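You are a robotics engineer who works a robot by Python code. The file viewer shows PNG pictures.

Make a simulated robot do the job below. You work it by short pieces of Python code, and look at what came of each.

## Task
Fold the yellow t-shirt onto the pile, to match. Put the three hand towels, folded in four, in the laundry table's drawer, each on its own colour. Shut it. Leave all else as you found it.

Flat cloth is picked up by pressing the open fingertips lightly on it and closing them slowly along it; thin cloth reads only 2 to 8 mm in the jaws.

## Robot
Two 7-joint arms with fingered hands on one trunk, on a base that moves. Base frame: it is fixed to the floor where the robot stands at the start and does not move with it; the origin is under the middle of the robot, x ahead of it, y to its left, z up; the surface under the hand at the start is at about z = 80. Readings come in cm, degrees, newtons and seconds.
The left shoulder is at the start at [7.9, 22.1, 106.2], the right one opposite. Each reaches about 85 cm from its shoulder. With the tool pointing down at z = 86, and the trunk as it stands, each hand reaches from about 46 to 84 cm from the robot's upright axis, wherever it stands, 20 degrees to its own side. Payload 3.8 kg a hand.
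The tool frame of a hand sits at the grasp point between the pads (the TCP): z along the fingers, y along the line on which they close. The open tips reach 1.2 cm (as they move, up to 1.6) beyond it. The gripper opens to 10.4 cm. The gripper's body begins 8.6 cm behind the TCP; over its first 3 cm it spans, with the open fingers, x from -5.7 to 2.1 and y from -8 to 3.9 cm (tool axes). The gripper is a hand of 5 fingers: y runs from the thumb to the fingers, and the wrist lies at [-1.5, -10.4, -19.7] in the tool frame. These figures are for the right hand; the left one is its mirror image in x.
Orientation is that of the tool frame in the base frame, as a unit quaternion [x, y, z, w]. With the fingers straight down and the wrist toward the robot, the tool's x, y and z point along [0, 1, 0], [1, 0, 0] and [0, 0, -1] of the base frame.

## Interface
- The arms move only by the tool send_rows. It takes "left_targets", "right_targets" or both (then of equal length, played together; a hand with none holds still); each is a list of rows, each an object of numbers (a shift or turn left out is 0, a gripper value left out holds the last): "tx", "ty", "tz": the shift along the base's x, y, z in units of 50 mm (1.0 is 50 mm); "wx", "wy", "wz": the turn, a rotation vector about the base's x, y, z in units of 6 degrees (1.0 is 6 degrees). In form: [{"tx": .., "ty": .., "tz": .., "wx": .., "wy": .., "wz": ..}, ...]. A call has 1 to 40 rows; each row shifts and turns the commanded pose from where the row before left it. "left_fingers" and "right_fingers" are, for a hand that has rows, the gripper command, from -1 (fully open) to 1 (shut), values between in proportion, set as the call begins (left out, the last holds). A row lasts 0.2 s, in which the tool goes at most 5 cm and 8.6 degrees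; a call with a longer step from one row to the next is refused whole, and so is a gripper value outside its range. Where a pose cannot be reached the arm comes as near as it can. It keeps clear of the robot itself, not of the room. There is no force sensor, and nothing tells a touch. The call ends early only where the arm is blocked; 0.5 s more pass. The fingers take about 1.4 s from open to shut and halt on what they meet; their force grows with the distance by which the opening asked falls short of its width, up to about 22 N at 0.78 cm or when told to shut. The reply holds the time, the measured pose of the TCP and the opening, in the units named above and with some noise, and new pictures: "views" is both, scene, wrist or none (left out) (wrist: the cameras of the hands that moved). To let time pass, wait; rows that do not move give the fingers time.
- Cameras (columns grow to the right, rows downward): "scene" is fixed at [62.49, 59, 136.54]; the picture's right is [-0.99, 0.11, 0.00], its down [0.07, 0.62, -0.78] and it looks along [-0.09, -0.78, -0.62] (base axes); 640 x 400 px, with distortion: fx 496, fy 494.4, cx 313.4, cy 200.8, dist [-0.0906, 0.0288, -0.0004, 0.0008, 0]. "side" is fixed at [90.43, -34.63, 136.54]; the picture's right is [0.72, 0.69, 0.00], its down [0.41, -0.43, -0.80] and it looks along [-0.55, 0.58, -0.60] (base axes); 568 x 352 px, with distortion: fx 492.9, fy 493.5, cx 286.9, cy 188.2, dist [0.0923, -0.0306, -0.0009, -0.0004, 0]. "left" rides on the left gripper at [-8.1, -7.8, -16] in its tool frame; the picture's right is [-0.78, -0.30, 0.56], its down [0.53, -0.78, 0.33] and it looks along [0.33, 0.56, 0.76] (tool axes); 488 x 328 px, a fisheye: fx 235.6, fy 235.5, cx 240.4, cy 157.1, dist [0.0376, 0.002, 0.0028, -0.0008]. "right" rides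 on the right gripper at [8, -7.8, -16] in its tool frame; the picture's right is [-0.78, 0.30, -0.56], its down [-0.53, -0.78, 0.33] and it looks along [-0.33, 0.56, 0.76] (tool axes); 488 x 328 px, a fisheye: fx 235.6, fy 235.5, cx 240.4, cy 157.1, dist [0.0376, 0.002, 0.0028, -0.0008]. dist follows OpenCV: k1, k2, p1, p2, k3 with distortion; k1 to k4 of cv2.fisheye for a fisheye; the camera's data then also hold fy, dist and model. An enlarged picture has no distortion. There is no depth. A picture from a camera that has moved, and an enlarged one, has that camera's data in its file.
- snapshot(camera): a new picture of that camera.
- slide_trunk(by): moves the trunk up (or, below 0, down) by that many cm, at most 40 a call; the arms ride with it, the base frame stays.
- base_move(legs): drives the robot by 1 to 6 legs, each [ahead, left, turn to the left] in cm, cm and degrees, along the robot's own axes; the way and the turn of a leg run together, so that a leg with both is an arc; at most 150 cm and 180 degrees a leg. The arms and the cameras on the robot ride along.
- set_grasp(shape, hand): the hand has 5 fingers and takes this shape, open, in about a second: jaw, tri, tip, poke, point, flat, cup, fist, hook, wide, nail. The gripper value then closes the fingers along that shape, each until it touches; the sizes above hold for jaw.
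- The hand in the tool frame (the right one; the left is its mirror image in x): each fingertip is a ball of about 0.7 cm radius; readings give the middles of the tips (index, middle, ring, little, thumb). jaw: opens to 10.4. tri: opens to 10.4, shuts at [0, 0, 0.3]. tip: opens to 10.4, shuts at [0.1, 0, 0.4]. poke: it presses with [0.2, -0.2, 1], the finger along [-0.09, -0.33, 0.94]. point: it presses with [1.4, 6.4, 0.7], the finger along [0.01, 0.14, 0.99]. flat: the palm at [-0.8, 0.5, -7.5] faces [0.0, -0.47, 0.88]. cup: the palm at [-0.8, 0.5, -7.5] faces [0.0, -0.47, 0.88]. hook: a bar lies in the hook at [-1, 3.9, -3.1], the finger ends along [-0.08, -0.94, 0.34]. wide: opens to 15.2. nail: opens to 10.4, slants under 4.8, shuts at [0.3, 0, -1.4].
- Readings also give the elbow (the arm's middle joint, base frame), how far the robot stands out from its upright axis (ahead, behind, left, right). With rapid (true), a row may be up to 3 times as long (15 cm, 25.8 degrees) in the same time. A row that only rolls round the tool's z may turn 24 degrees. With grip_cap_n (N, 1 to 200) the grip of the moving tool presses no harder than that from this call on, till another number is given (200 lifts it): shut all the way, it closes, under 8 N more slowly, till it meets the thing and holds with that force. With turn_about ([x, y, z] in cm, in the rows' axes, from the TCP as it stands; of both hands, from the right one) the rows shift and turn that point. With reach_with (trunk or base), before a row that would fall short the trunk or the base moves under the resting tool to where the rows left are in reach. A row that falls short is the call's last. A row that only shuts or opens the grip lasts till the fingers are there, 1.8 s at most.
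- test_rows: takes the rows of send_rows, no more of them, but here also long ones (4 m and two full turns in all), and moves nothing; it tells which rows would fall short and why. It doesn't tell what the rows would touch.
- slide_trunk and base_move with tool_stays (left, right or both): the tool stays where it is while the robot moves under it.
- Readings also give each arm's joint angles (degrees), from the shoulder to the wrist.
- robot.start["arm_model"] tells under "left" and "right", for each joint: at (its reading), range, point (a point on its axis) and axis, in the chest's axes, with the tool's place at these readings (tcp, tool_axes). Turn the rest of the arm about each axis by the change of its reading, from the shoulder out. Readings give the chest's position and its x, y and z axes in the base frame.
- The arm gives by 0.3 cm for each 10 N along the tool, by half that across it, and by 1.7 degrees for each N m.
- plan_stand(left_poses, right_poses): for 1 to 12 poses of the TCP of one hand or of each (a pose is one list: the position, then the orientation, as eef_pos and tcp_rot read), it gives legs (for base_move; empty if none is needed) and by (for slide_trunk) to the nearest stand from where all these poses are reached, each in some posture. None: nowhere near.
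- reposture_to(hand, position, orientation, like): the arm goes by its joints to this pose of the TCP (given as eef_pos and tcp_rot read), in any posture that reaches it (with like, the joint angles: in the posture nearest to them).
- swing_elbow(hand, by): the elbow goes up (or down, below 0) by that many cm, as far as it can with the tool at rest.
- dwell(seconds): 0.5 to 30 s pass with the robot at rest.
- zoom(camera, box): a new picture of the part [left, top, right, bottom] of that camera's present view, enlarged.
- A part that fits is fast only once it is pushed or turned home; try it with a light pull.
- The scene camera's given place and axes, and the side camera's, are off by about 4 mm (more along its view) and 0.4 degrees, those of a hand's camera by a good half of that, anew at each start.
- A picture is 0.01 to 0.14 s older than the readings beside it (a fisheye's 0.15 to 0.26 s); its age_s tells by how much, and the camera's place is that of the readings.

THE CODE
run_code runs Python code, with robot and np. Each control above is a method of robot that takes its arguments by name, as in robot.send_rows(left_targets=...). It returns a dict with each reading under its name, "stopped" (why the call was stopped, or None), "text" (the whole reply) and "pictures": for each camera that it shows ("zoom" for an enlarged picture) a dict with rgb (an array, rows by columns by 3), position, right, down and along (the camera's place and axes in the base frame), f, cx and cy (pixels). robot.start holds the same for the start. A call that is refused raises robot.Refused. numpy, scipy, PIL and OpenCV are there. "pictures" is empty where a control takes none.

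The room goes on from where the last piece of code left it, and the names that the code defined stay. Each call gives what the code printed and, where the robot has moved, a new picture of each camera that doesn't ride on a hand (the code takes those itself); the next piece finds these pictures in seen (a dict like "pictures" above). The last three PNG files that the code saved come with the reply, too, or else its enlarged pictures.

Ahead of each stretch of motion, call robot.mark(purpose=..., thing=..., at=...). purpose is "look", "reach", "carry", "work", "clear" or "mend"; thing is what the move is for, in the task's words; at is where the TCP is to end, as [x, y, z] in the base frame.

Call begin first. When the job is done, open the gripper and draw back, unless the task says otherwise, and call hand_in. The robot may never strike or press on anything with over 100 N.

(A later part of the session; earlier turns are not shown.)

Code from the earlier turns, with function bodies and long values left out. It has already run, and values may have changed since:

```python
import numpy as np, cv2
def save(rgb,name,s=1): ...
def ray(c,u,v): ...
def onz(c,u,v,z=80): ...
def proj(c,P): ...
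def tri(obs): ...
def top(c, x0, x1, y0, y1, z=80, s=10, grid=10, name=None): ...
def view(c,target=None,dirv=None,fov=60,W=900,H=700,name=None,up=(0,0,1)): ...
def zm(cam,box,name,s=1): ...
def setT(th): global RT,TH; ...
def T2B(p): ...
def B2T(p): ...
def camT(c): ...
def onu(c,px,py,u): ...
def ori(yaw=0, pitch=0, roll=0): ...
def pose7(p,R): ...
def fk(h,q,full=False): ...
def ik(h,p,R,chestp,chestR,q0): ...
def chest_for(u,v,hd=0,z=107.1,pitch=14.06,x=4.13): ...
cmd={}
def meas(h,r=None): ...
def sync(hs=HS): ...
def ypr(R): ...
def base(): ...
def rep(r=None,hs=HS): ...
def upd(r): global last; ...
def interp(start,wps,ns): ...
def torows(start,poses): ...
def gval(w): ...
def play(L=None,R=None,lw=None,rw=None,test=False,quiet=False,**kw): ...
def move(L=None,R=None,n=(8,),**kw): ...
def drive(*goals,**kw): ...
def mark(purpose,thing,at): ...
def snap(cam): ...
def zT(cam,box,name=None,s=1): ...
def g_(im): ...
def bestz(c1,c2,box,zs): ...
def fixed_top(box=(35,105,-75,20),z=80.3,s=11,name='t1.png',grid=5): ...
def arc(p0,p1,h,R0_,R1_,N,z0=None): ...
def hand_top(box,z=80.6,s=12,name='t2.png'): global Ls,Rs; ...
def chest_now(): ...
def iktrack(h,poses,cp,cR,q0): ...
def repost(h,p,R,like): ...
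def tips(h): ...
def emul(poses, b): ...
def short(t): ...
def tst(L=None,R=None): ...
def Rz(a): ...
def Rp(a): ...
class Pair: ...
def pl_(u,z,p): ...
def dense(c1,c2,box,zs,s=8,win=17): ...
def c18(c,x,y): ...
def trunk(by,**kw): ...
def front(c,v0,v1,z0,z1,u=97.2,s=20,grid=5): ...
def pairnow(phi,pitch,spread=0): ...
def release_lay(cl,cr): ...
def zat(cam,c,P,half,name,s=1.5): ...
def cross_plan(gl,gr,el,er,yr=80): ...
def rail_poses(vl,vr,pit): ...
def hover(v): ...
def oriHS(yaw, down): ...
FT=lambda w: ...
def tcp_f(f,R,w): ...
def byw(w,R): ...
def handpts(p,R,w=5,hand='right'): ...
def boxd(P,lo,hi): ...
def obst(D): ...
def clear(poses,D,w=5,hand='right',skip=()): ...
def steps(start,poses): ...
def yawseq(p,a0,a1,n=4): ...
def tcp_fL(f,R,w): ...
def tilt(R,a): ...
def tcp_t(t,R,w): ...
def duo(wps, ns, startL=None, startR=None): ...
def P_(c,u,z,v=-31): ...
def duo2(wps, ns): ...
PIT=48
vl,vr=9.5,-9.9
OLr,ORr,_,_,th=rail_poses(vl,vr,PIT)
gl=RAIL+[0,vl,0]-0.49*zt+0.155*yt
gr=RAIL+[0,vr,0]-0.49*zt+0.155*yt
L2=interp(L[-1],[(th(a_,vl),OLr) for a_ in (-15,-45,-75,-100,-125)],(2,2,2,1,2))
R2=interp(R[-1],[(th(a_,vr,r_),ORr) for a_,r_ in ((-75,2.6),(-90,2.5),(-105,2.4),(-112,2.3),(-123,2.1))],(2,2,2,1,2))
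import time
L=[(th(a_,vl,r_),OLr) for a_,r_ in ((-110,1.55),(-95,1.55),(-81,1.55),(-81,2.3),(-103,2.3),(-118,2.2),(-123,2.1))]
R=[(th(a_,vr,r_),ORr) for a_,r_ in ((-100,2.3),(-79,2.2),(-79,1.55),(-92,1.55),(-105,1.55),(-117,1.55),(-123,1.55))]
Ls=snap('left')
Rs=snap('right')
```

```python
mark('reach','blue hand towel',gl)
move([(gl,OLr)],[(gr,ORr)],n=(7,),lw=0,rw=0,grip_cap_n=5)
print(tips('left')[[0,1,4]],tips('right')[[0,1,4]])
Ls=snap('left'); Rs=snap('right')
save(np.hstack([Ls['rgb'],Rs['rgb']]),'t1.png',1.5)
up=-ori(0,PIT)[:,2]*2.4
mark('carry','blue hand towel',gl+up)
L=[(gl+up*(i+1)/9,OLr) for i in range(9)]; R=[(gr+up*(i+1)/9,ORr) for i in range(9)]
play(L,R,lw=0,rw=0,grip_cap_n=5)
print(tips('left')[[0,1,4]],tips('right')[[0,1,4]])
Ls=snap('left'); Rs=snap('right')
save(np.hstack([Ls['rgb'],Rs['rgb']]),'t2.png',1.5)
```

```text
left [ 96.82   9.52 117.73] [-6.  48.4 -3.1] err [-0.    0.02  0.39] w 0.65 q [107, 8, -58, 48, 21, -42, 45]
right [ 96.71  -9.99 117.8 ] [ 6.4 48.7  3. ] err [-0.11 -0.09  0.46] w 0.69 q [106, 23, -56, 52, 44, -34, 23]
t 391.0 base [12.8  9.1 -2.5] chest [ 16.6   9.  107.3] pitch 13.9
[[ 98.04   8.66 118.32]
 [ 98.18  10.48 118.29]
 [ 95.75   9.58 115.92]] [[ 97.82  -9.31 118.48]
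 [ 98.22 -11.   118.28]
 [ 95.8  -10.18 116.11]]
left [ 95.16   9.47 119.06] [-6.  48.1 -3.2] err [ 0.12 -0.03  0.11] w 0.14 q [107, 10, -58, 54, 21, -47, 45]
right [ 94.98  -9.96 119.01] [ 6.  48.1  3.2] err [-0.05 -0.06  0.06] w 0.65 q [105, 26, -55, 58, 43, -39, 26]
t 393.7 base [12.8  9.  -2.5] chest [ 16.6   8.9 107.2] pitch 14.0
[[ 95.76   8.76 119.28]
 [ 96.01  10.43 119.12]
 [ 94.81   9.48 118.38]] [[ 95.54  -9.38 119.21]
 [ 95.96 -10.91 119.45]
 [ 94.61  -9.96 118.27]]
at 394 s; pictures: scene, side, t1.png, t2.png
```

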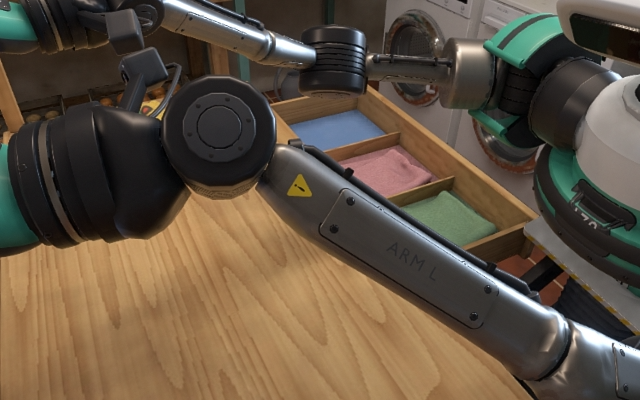

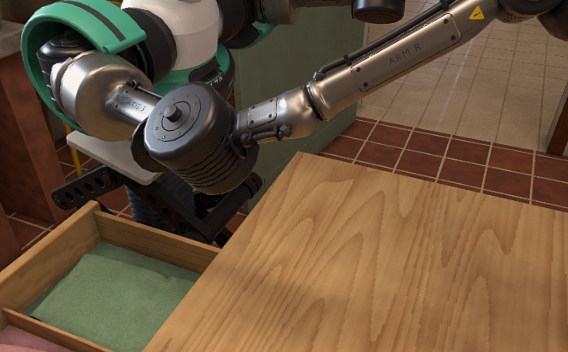

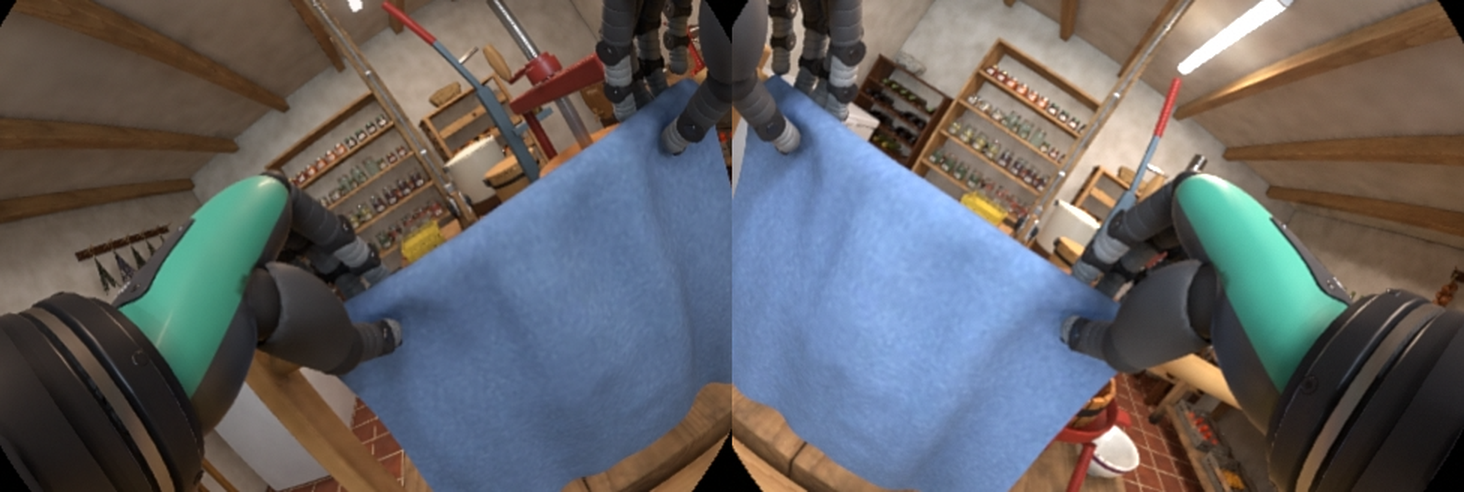

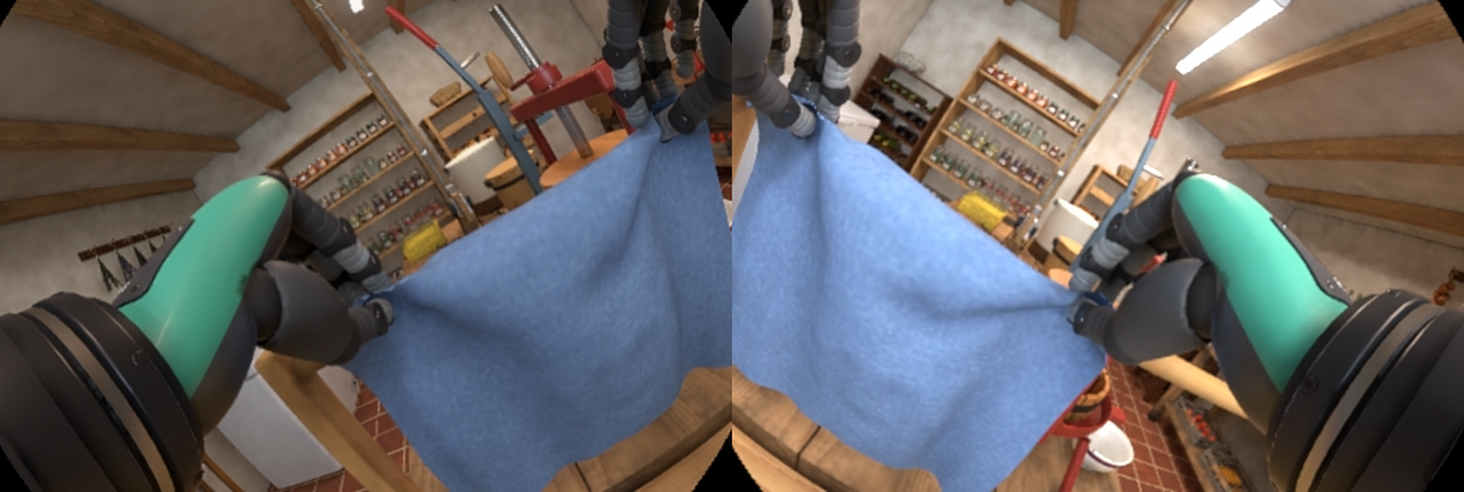

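```python
P=pairnow(0,PIT,0.9); c0=list(P.c); vc=c0[1]
L,R=P.path(c0+[0,PIT],[[94.5,vc,120.6,0,48],[92.5,vc,129.5,0,52],[88,vc,138,0,56],[83,vc+1,140,0,56]],(3,4,4,4))
VC=6.7; BL=(0,17,-8)
if tst(L,R):
    mark('carry','blue hand towel',(46,VC,82))
    play(L,R,lw=0,rw=0,grip_cap_n=12)
    Ls=snap('left'); Rs=snap('right')
    save(np.hstack([Ls['rgb'],Rs['rgb']]),'t2.png',1.5)
    P=pairnow(0,56,0.5)
    La,Ra=P.path([70,VC-3,140,-5,56],[[73.5,VC,124,-2,45],[76,VC,108,0,35],[72.5,VC,102.8,0,32],[67.5,VC,98.2,0,30],[56.5,VC,90,0,28],[49,VC,84,0,25],[46,VC,81.9,0,25]],(5,6,3,3,6,5,3))
    Lw,Rw=release_lay(La[-1],Ra[-1])
    tst(emul(La+Lw[:2],BL),emul(Ra+Rw[:2],BL))
```

```text
every row is in reach
left [ 83.12  10.93 140.09] [-7.3 55.6 -1.7] err [ 0.12 -0.02  0.09] w 0.0 q [126, 13, -52, 63, 30, -63, 39]
right [ 82.93  -9.37 140.02] [ 7.4 55.9  1.4] err [-0.07 -0.02  0.02] w 0.0 q [124, 28, -51, 67, 46, -56, 26]
t 398.9 base [12.8  9.  -2.5] chest [ 16.6   8.9 107.2] pitch 14.1
every row is in reach
at 400 s; pictures: scene, side, t2.png
```

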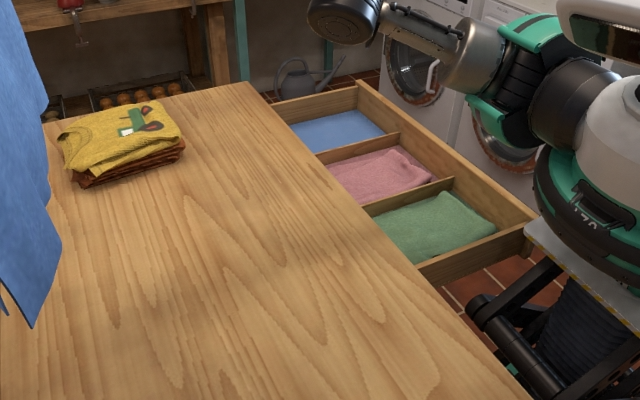

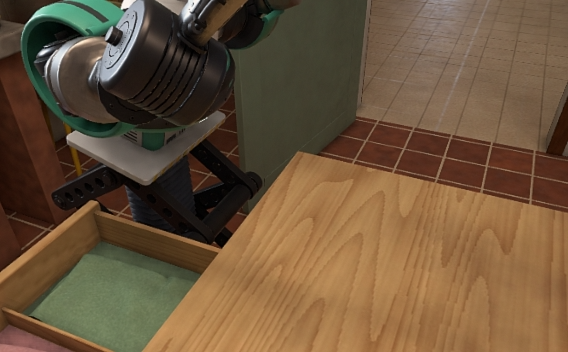

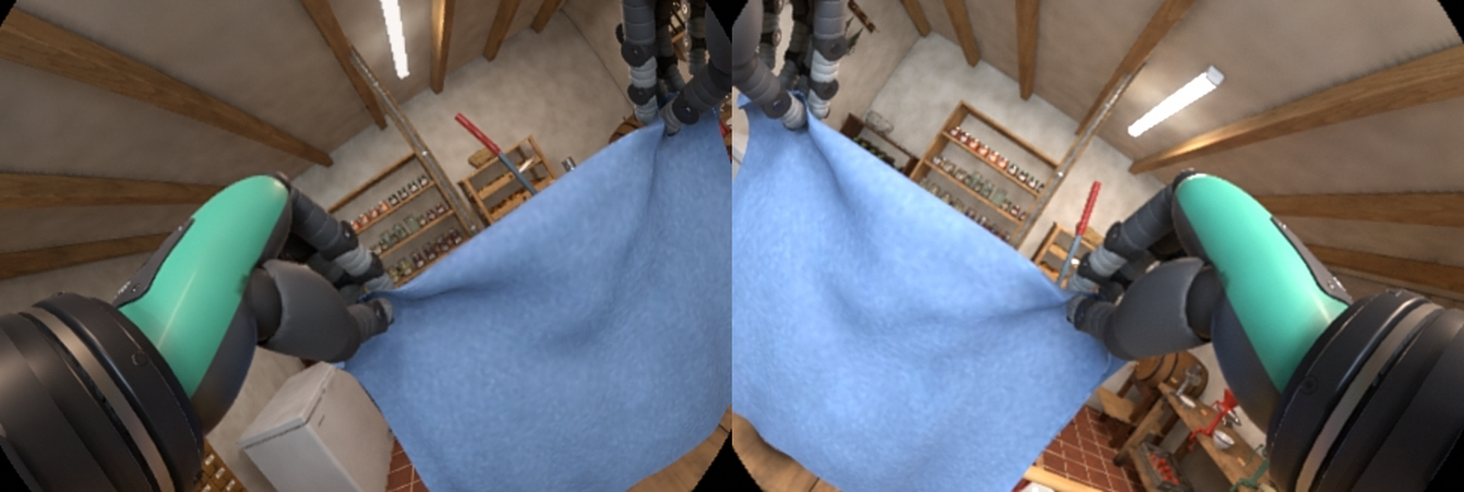

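```python
drive(BL)
pl,pr=cmd['left'][0],cmd['right'][0]; phi=np.degrees(np.arctan2(-(pl-pr)[0],(pl-pr)[1])); print(phi)
P=pairnow(phi,56,0); c0=list(P.c)
L,R=P.path(c0+[phi,56],[[73.5,VC-1,124,phi/3,45],[76,VC,108,0,35]],(5,6))
print(steps(cmd['left'],L))
if tst(L,R):
    play(L,R,lw=0,rw=0,grip_cap_n=12)
    time.sleep(1.0)
    Ls=snap('left'); Rs=snap('right')
    save(np.hstack([front(Ls,-14,28,78,112,u=76.5,s=16),front(Rs,-14,28,78,112,u=76.5,s=16)]),'t3.png')
    save(np.hstack([Ls['rgb'],Rs['rgb']]),'t2.png',1.5)
    zd=zT('side',[420,110,540,290],'t1.png',1.5)
```

```text
left [ 70.27  12.08 139.99] [-12.5  55.6  -1.8] err [0. 0. 0.] w 0.0 q [126, 13, -52, 63, 30, -63, 39]
right [ 68.28  -8.07 140.09] [ 1.9 55.8  1.5] err [0. 0. 0.] w 0.0 q [124, 28, -51, 67, 46, -56, 26]
t 402.8 base [ 0.1 17.2 -8.1] chest [  3.9  16.6 107.2] pitch 14.1
-5.641102186172903
(np.float64(3.9), np.float64(2.7))
every row is in reach
left [ 75.82  16.87 107.94] [-4.9 34.8 -4.4] err [-0.16  0.05 -0.01] w 0.0 q [96, 28, -58, 85, 26, -67, 53]
right [ 75.8   -3.38 108.  ] [ 5.2 35.   4.5] err [-0.22  0.04 -0.05] w 0.0 q [97, 30, -58, 74, 46, -49, 32]
t 406.1 base [ 0.1 17.2 -8.1] chest [  3.9  16.6 107.2] pitch 14.0
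at 407 s; pictures: scene, side, t3.png, t2.png, t1.png
```

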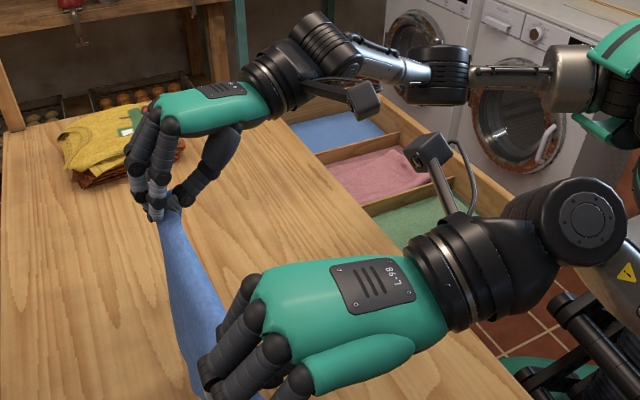

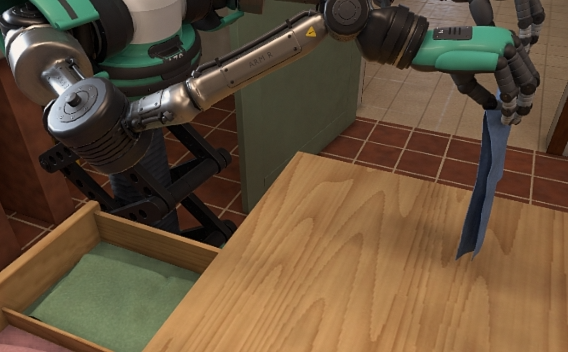

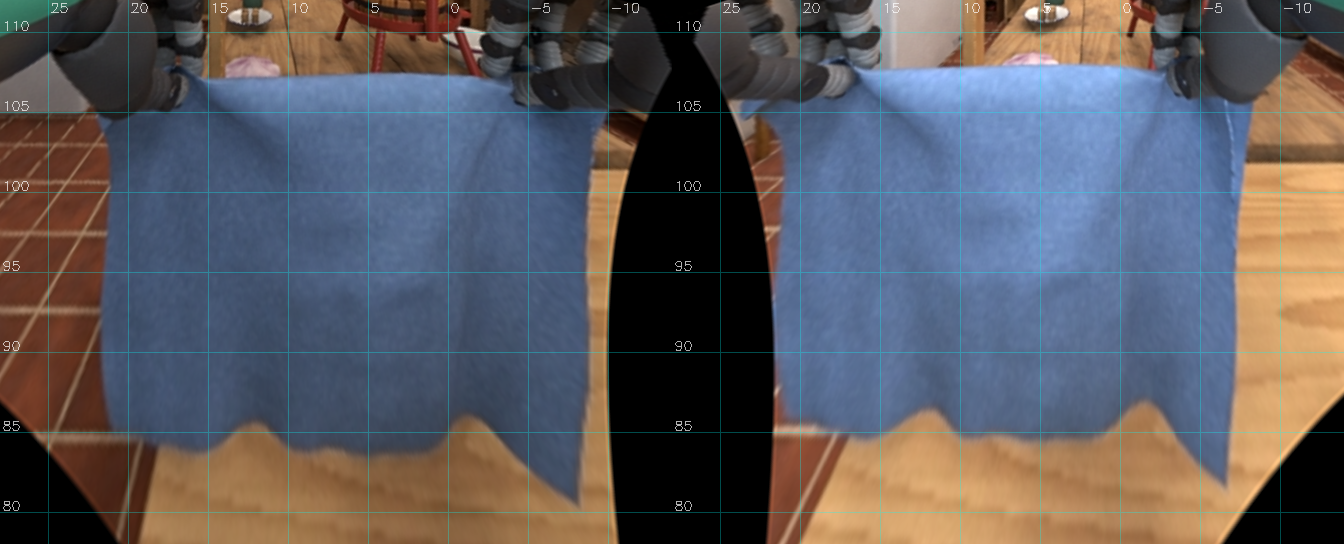

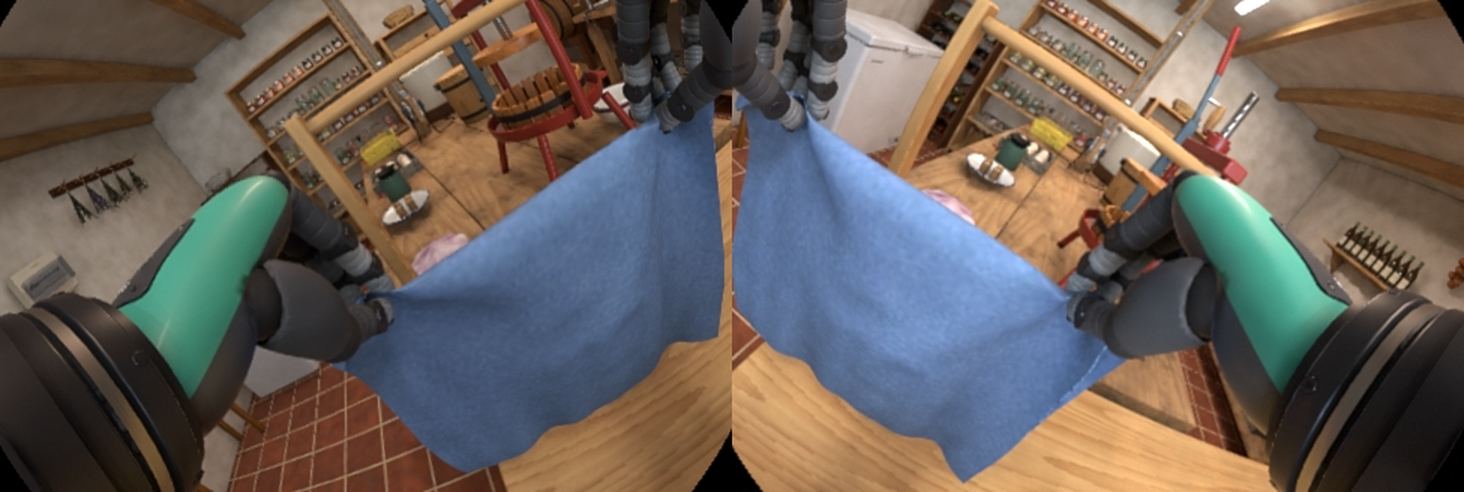

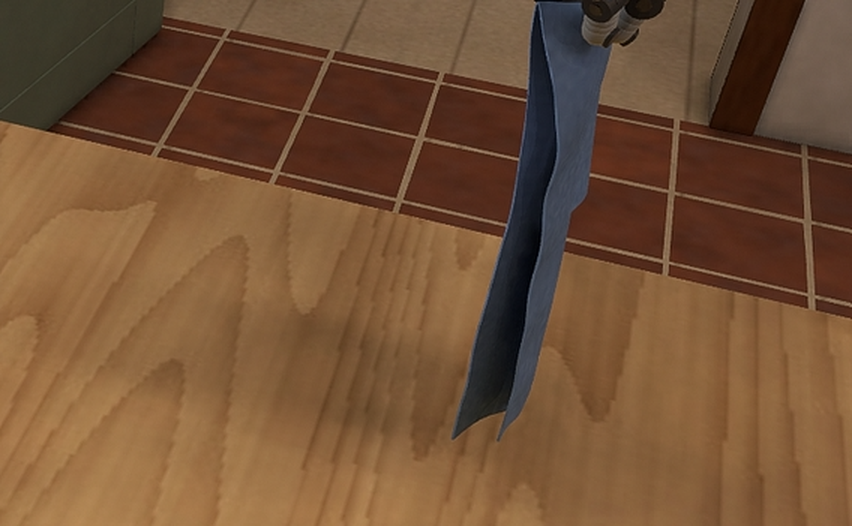

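```python
P=pairnow(0,35,0); c0=list(P.c)
L,R=P.path(c0+[0,35],[[72.5,VC,102.8,0,32],[67.5,VC,98.2,0,30],[56.5,VC,90,0,28],[49,VC,84,0,25],[46,VC,81.9,0,25]],(3,3,6,5,3))
mark('work','blue hand towel',(46,VC,81.9))
if tst(L,R): play(L,R,lw=0,rw=0,grip_cap_n=12)
b=snap('side'); Ls=snap('left'); Rs=snap('right')
save(np.hstack([top(b,38,74,-14,28,z=80.3,s=14,grid=5),top(Rs,38,74,-14,28,z=80.3,s=14,grid=5)]),'t3.png')
save(np.hstack([Ls['rgb'],Rs['rgb']]),'t2.png',1.5)
```

```text
every row is in reach
left [45.8  16.85 81.88] [-4.4 24.9 -5.6] err [-0.18  0.03  0.02] w 0.0 q [61, 46, -78, 141, -6, -92, 86]
right [45.79 -3.43 81.74] [ 4.7 25.2  5.5] err [-0.24 -0.01 -0.2 ] w 0.0 q [52, 74, -63, 141, 6, -50, 77]
t 411.1 base [ 0.1 17.2 -8.1] chest [  3.7  16.6 107.2] pitch 14.0
at 411 s; pictures: scene, side, t3.png, t2.png
```

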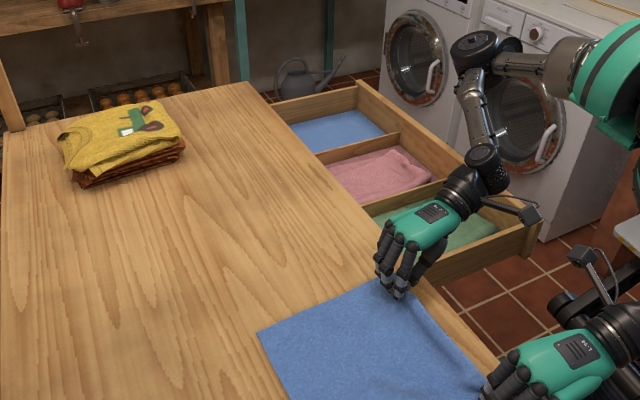

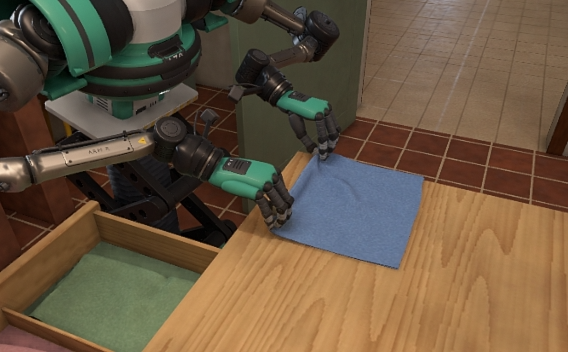

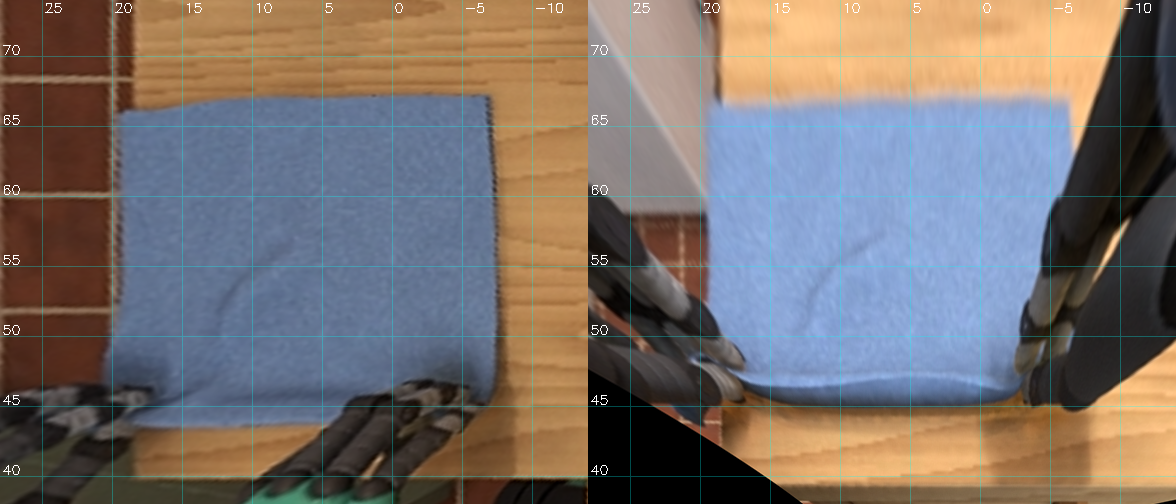

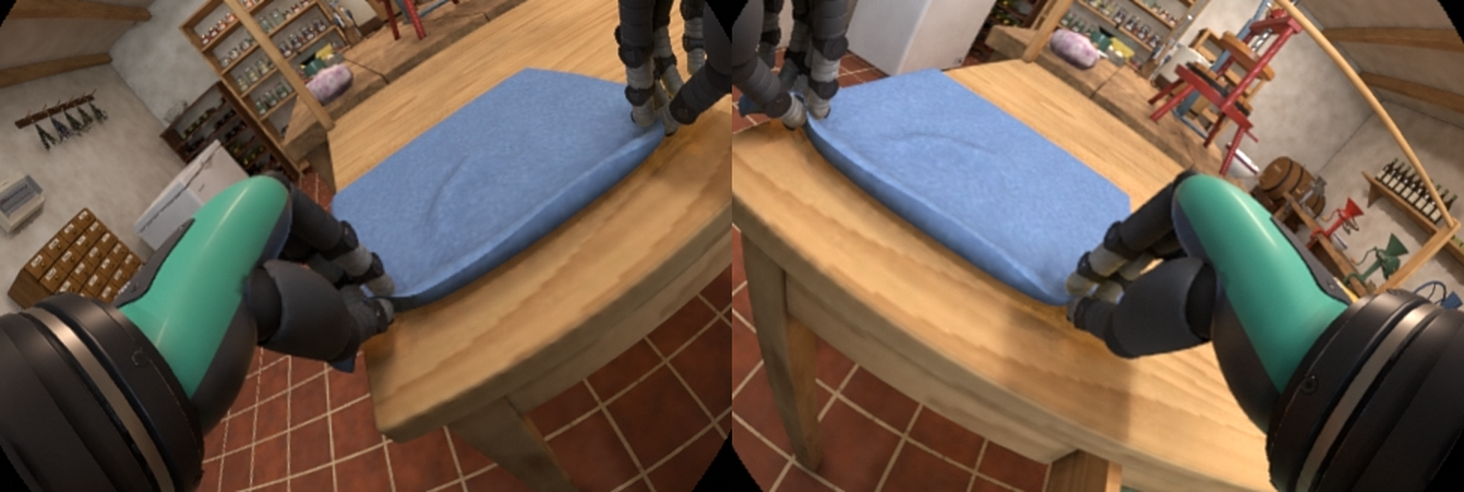

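```python
Lw,Rw=release_lay(cmd['left'],cmd['right'])
Lw[0]=(Lw[0][0],ori(-5,15,-3)); Rw[0]=(Rw[0][0],ori(5,15,3))
L=interp(cmd['left'],Lw[:2],(3,4)); R=interp(cmd['right'],Rw[:2],(3,4))
L+=interp(L[-1],[(np.array([44,19.5,86.5]),ori(-18,0)),(np.array([55,25,87]),ori(-58,15)),(np.array([62.5,24.5,82.5]),ori(-90,42))],(3,6,7))
R+=interp(R[-1],[(np.array([43.5,-3,86.5]),ori(20,0)),(np.array([45.5,6,89]),ori(58,-8)),(np.array([46,20.5,85.5]),ori(90,-30))],(3,6,7))
print(steps(cmd['left'],L),steps(cmd['right'],R))
print(clear(L[8:],31.6,w=3,hand='left')['table'],clear(R[8:],31.6,w=3)['table'])
ok=tst(L,R)
```

```text
(np.float64(2.5), np.float64(7.1)) (np.float64(2.6), np.float64(6.5))
(np.float64(4.3), 0) (np.float64(4.1), 0)
every row is in reach
at 411 s; pictures: scene, side
```

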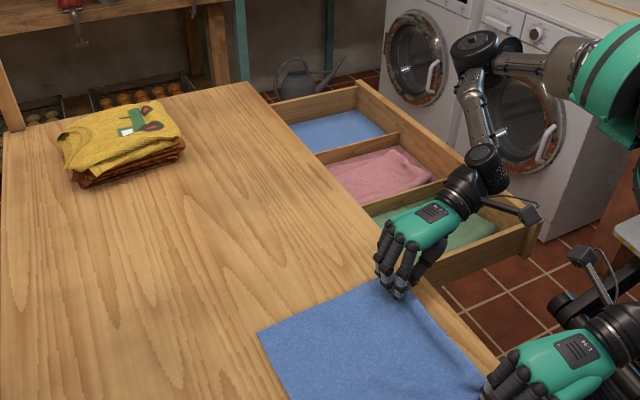

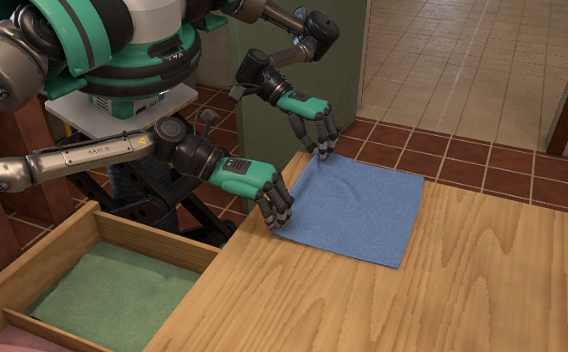

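```python
mark('clear','blue hand towel',R[9][0])
play(L[:10],R[:10],lw=3,rw=3,quiet=True)
mark('reach','blue hand towel',(46,19.8,81))
play(L[10:],R[10:],lw=6,rw=5.5)
b=snap('side'); Ls=snap('left'); Rs=snap('right')
save(np.hstack([Ls['rgb'],Rs['rgb']]),'t1.png',1.6)
zl=zat('left',Ls,[60,20,79],75,'t2.png',1.6)
save(np.hstack([top(b,38,74,-14,28,z=80.3,s=14,grid=5),top(Rs,38,74,-14,28,z=80.3,s=14,grid=5)]),'t3.png')
print(Ls['position'],Rs['position'])
```

```text
left [62.35 24.53 82.57] [-90.3  42.2   0. ] err [-0.15  0.03  0.07] w 6.09 q [59, 38, -35, 62, 128, -76, -85]
right [45.76 20.57 85.47] [ 89.7 -30.    0. ] err [-0.24  0.07 -0.03] w 5.32 q [94, 2, -76, 83, 80, -95, -19]
t 416.8 base [ 0.1 17.2 -8.1] chest [  3.7  16.6 107.1] pitch 14.0
[54.38092567 41.25884055 88.94      ] [ 37.65537237  21.67847623 103.19      ]
at 417 s; pictures: scene, side, t1.png, t2.png, t3.png
```

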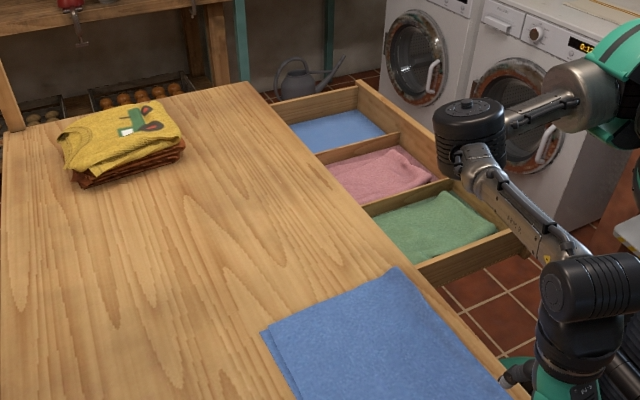

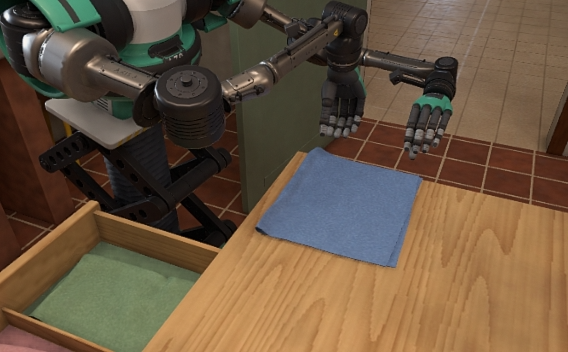

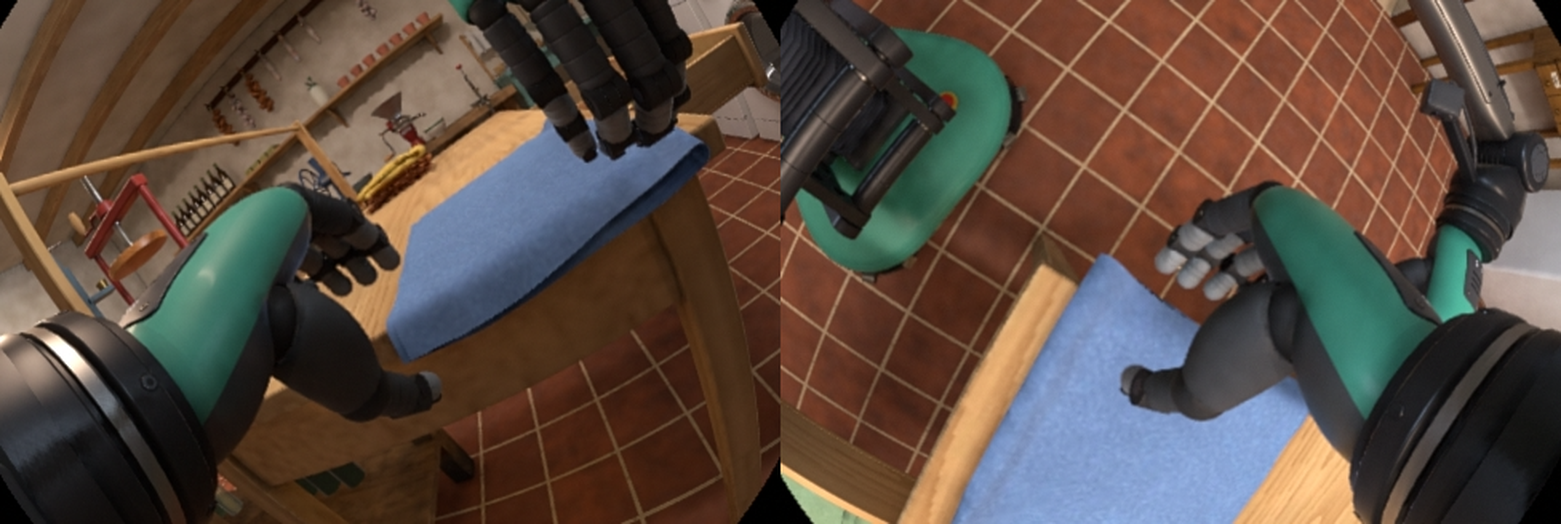

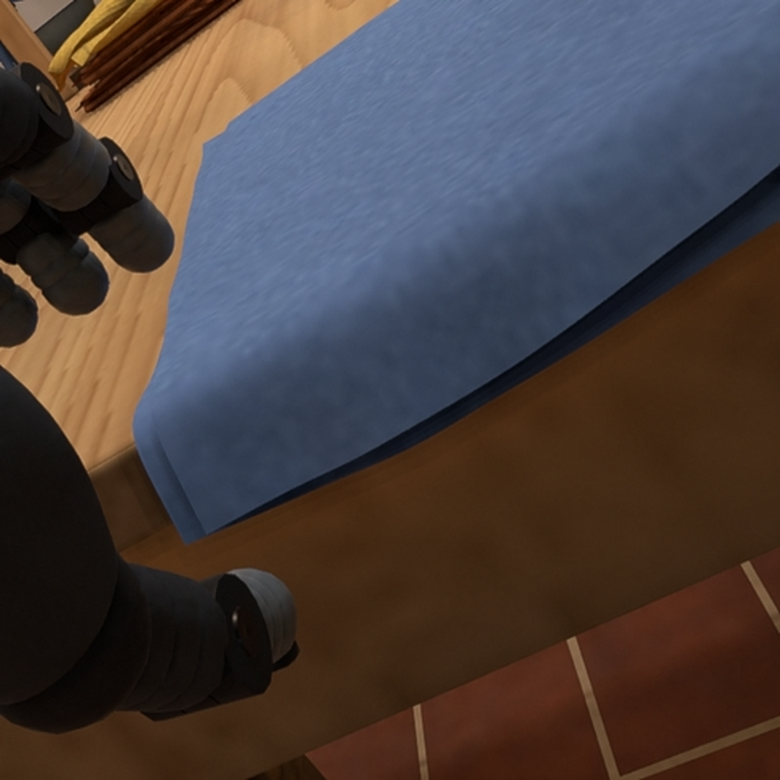

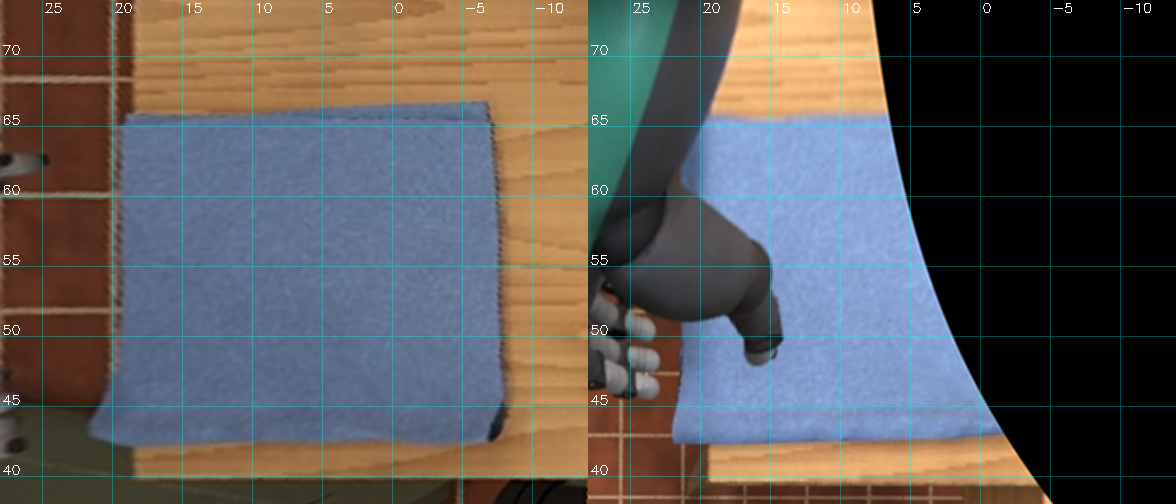

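```python
def onv(c,x,y,v):
    d=onu(c,x,y,c['position'][0]+5)-c['position']; return (c['position']+d*(v-c['position'][1])/d[1]).round(2)
for px in ((190,543),(210,535),(330,483),(450,425),(600,350),(760,238)):
    print(px,[onv(zl,px[0]/1.6,px[1]/1.6,v) for v in (20.3,21.3)])
print('table corner',onv(zl,135/1.6,443/1.6,18.8),onv(zl,122/1.6,551/1.6,18.8))
for px in ((706,165),(660,205),(620,235)):
    x,y=px[0]/1.6,px[1]/1.6
    d=onz(Ls,x,y,78)-Ls['position']; print(px,[(Ls['position']+d*(v-Ls['position'][1])/d[1]).round(2) for v in (20.5,21.5)])
print(onz(Rs,(1103-780)/1.6,254/1.6,80.3),onz(Rs,(1045-780)/1.6,266/1.6,80))
```

```text
(190, 543) [array([65.75, 20.3 , 77.23]), array([65.21, 21.3 , 77.79])]
(210, 535) [array([65.2 , 20.3 , 77.16]), array([64.69, 21.3 , 77.73])]
(330, 483) [array([62.03, 20.3 , 76.87]), array([61.66, 21.3 , 77.45])]
(450, 425) [array([59.01, 20.3 , 76.73]), array([58.79, 21.3 , 77.31])]
(600, 350) [array([55.53, 20.3 , 76.62]), array([55.48, 21.3 , 77.21])]
(760, 238) [array([51.86, 20.3 , 77.12]), array([51.98, 21.3 , 77.68])]
table corner [65.94 18.8  79.49] [68.22 18.8  77.12]
(706, 165) [array([42.27, 20.5 , 77.87]), array([42.85, 21.5 , 78.4 ])]
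(660, 205) [array([46.33, 20.5 , 77.53]), array([46.72, 21.5 , 78.08])]
(620, 235) [array([49.49, 20.5 , 77.41]), array([49.73, 21.5 , 77.97])]
[42.53870525 21.88170759 80.3       ] [39.93716355 19.33924542 80.        ]
at 417 s; pictures: none, as the robot has not moved
```

```python
OLg=ori(-90,60); ORg=ori(90,-50); wL,wR=5.4,6.3
def Lth(v,z,R=OLg): return (tcp_t((61.8,v,z),R,wL),R)
def Rfi(v,z,R=ORg): return (tcp_f((44.95,v,z),R,wR),R)
L=interp(cmd['left'],[Lth(24,76.2,ori(-90,57)),Lth(20.4,75.9),Lth(20.2,78),Lth(20.15,80.2)],(3,3,2,2))
R=interp(cmd['right'],[Rfi(24,76.3,ori(90,-48)),Rfi(20.4,75.8),Rfi(20.2,78),Rfi(20.15,80.0)],(3,3,2,2))
print(steps(cmd['left'],L),steps(cmd['right'],R),clear(L,31.6,w=wL,hand='left')['table'],clear(R,31.6,w=wR)['table'])
for (p,Rl),(q,Rr) in zip(L,R): print((p+Rl@np.array([0,-3.5,0.25]))[1:].round(1),(p+Rl@np.array([0,3.4,0.4]))[1:].round(1),'|',(q+Rr@np.array([0,3.85,0.4]))[1:].round(1),(q+Rr@np.array([0,-3.95,0.25]))[1:].round(1))
if tst(L,R):
    play(L,R,lw=wL,rw=wR)
    print(tips('left')[[0,1,4]],tips('right')[[0,1,4]])
    Ls=snap('left'); Rs=snap('right')
    zl=zat('left',Ls,[60,20,80],75,'t2.png',1.6); zr=zat('right',Rs,[45,20,80],60,'t3.png',1.6)
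```

```text
(np.float64(1.6), np.float64(5.0)) (np.float64(2.8), np.float64(6.0)) (np.float64(0.6), 8) (np.float64(0.6), 9)
[26.2 78.7] [21.4 83.7] | [23.8 80.9] [17.6 85.6]
[25.1 77.1] [20.8 82.5] | [24. 78.] [18.3 83.3]
[24.  76.2] [20.1 81.9] | [24.  76.3] [18.9 82.2]
[22.7 76.1] [18.9 81.8] | [23.1 76. ] [18. 82.]
[21.2 76. ] [17.5 81.8] | [21.4 75.9] [16.4 81.9]
[20.4 75.9] [16.8 81.8] | [20.4 75.8] [15.5 81.9]
[20.3 76.7] [16.7 82.6] | [20.3 76.6] [15.4 82.7]
[20.2 78. ] [16.6 83.9] | [20.2 78. ] [15.3 84.1]
[20.2 79.3] [16.6 85.2] | [20.2 79.2] [15.3 85.2]
[20.1 80.2] [16.6 86.1] | [20.1 80. ] [15.2 86.1]
every row is in reach
left [61.65 18.78 83.26] [-90.   60.1   0.1] err [-0.15  0.16 -0.1 ] w 5.42 q [54, 29, -30, 59, 138, -75, -94]
right [44.53 17.96 83.3 ] [ 90.2 -50.1   0.1] err [-0.17 -0.    0.11] w 6.22 q [99, -5, -89, 76, 81, -103, -17]
t 419.1 base [ 0.1 17.2 -8.1] chest [  4.   16.5 107. ] pitch 14.1
[[61.05 16.73 86.01]
 [62.75 16.76 86.03]
 [61.7  20.27 80.  ]] [[44.01 20.09 80.18]
 [45.57 20.15 80.07]
 [44.56 15.18 86.1 ]]
at 419 s; pictures: scene, side, t2.png, t3.png
```

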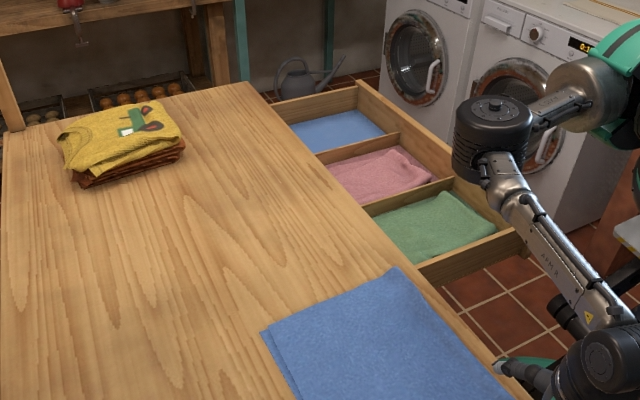

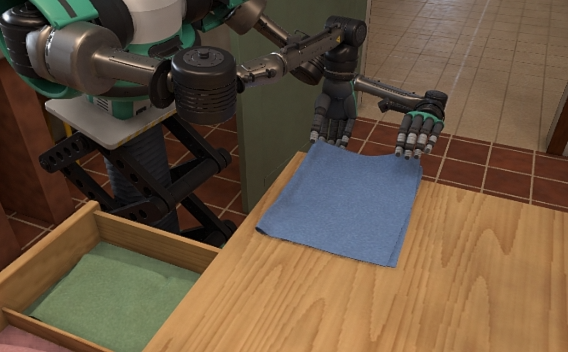

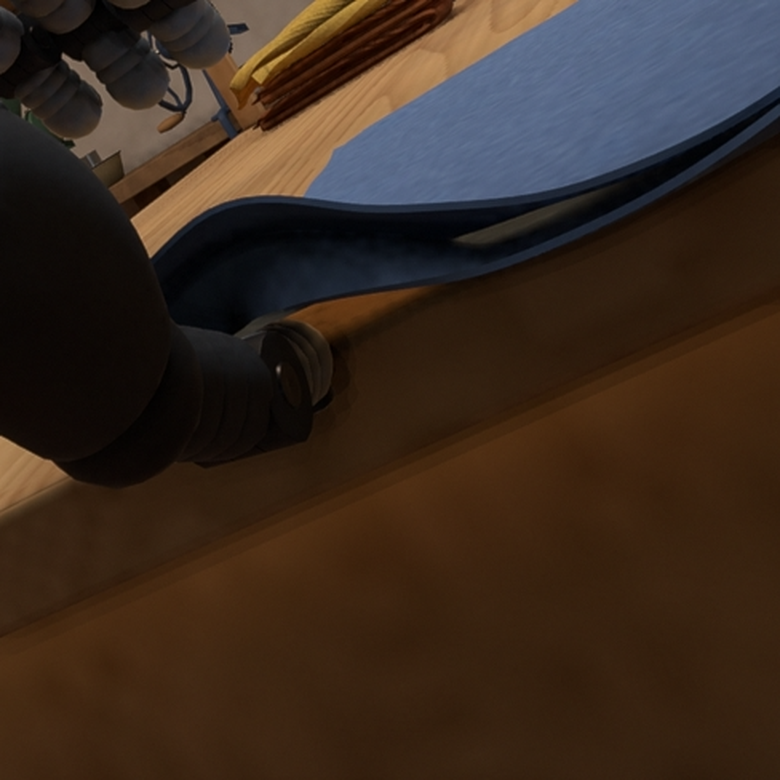

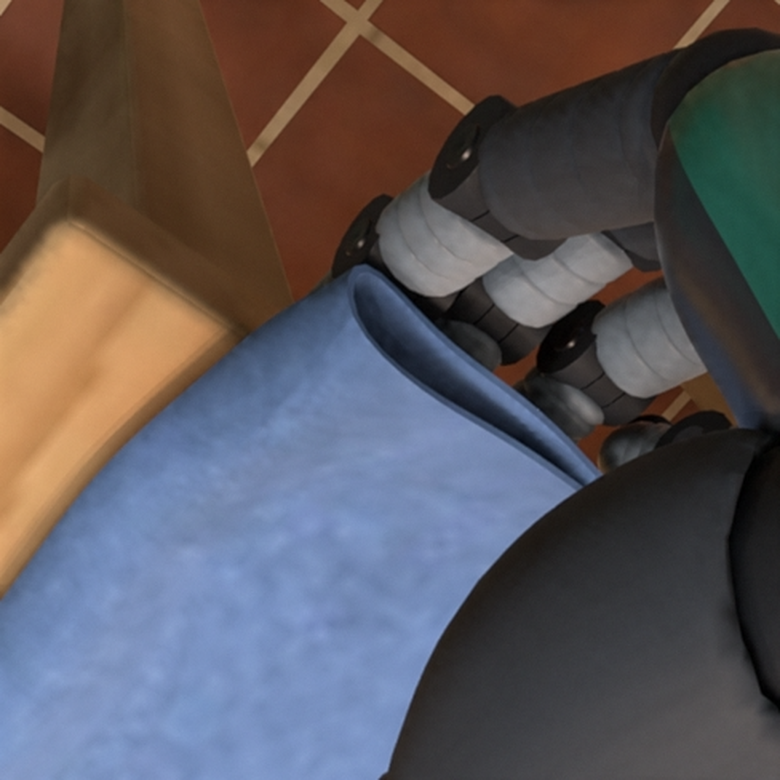

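```python
zl=zat('left',Ls,[61.8,20.5,81],36,'t2.png',1.8)
im=zl['rgb'].astype(float); im=(255*(im/im.max())**0.55).astype(np.uint8); save(im,'t2.png',1.8)
zd=zT('side',[385,130,445,190],'t1.png',1.6)
print(Ls['position'])
```

```text
[53.48932474 36.64557189 84.53      ]
at 419 s; pictures: t2.png, t1.png
```

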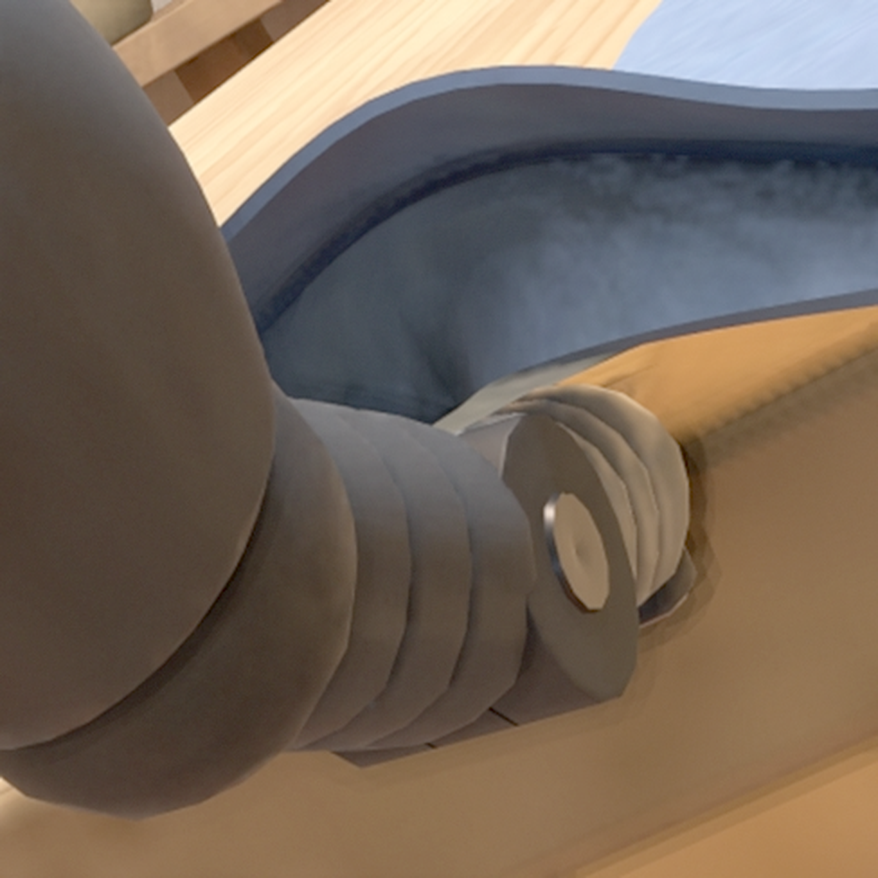

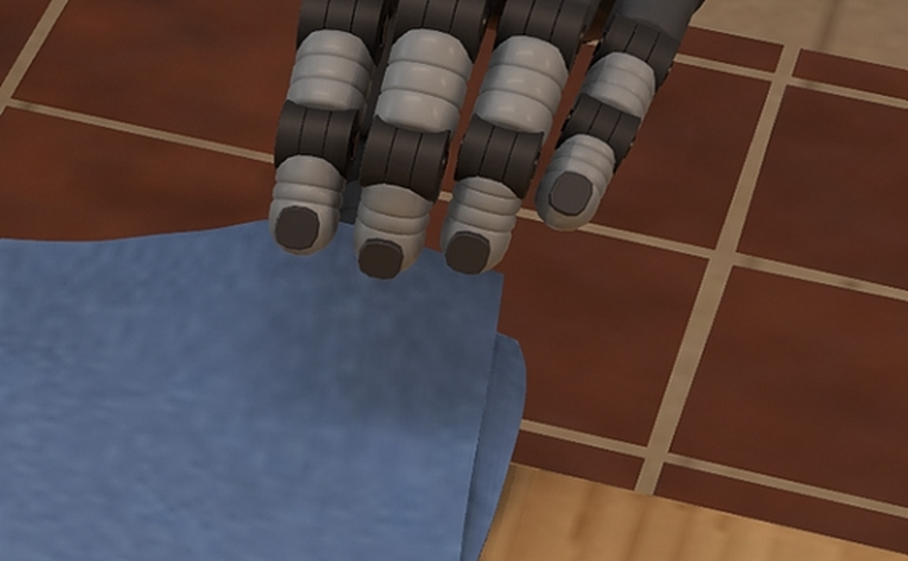

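```python
gL=(np.array([61.8,19.75,81.5]),ori(-90,57)); gR=(np.array([44.7,19.65,81.3]),ori(90,-48))
L=interp(cmd['left'],[gL],(4,))+[gL]*3; R=interp(cmd['right'],[gR],(4,))+[gR]*3
L2=[gL]*2+interp(gL,[(np.array([61.8,18,89]),ori(-90,40))],(5,)); R2=[gR]*2+interp(gR,[(np.array([44.7,18,89]),ori(90,-32))],(5,))
if tst(L+L2,R+R2):
    play(L,R,lw=0,rw=0,grip_cap_n=7)
    print(tips('left')[[0,1,4]],tips('right')[[0,1,4]])
    Ls=snap('left'); Rs=snap('right')
    zl=zat('left',Ls,[60.5,20,81],55,'t2.png',1.6); im=zl['rgb'].astype(float); save((255*(im/im.max())**0.6).astype(np.uint8),'t2.png',1.6); zr=zat('right',Rs,[45,20,81],60,'t3.png',1.6)
```

```text
every row is in reach
left [61.56 19.88 81.6 ] [-89.8  57.4  -0.1] err [-0.24  0.13  0.1 ] w 0.59 q [54, 29, -31, 57, 136, -76, -95]
right [44.53 19.7  81.2 ] [ 90. -48.  -0.] err [-0.17  0.05 -0.1 ] w 1.62 q [98, -7, -90, 74, 81, -99, -17]
t 421.2 base [ 0.1 17.2 -8.1] chest [  4.   16.5 107.1] pitch 14.0
[[60.96 19.13 82.11]
 [62.69 19.14 82.17]
 [61.56 20.39 80.32]] [[43.94 20.04 80.01]
 [45.64 20.28 79.94]
 [44.58 18.22 82.38]]
at 422 s; pictures: scene, side, t2.png, t3.png
```

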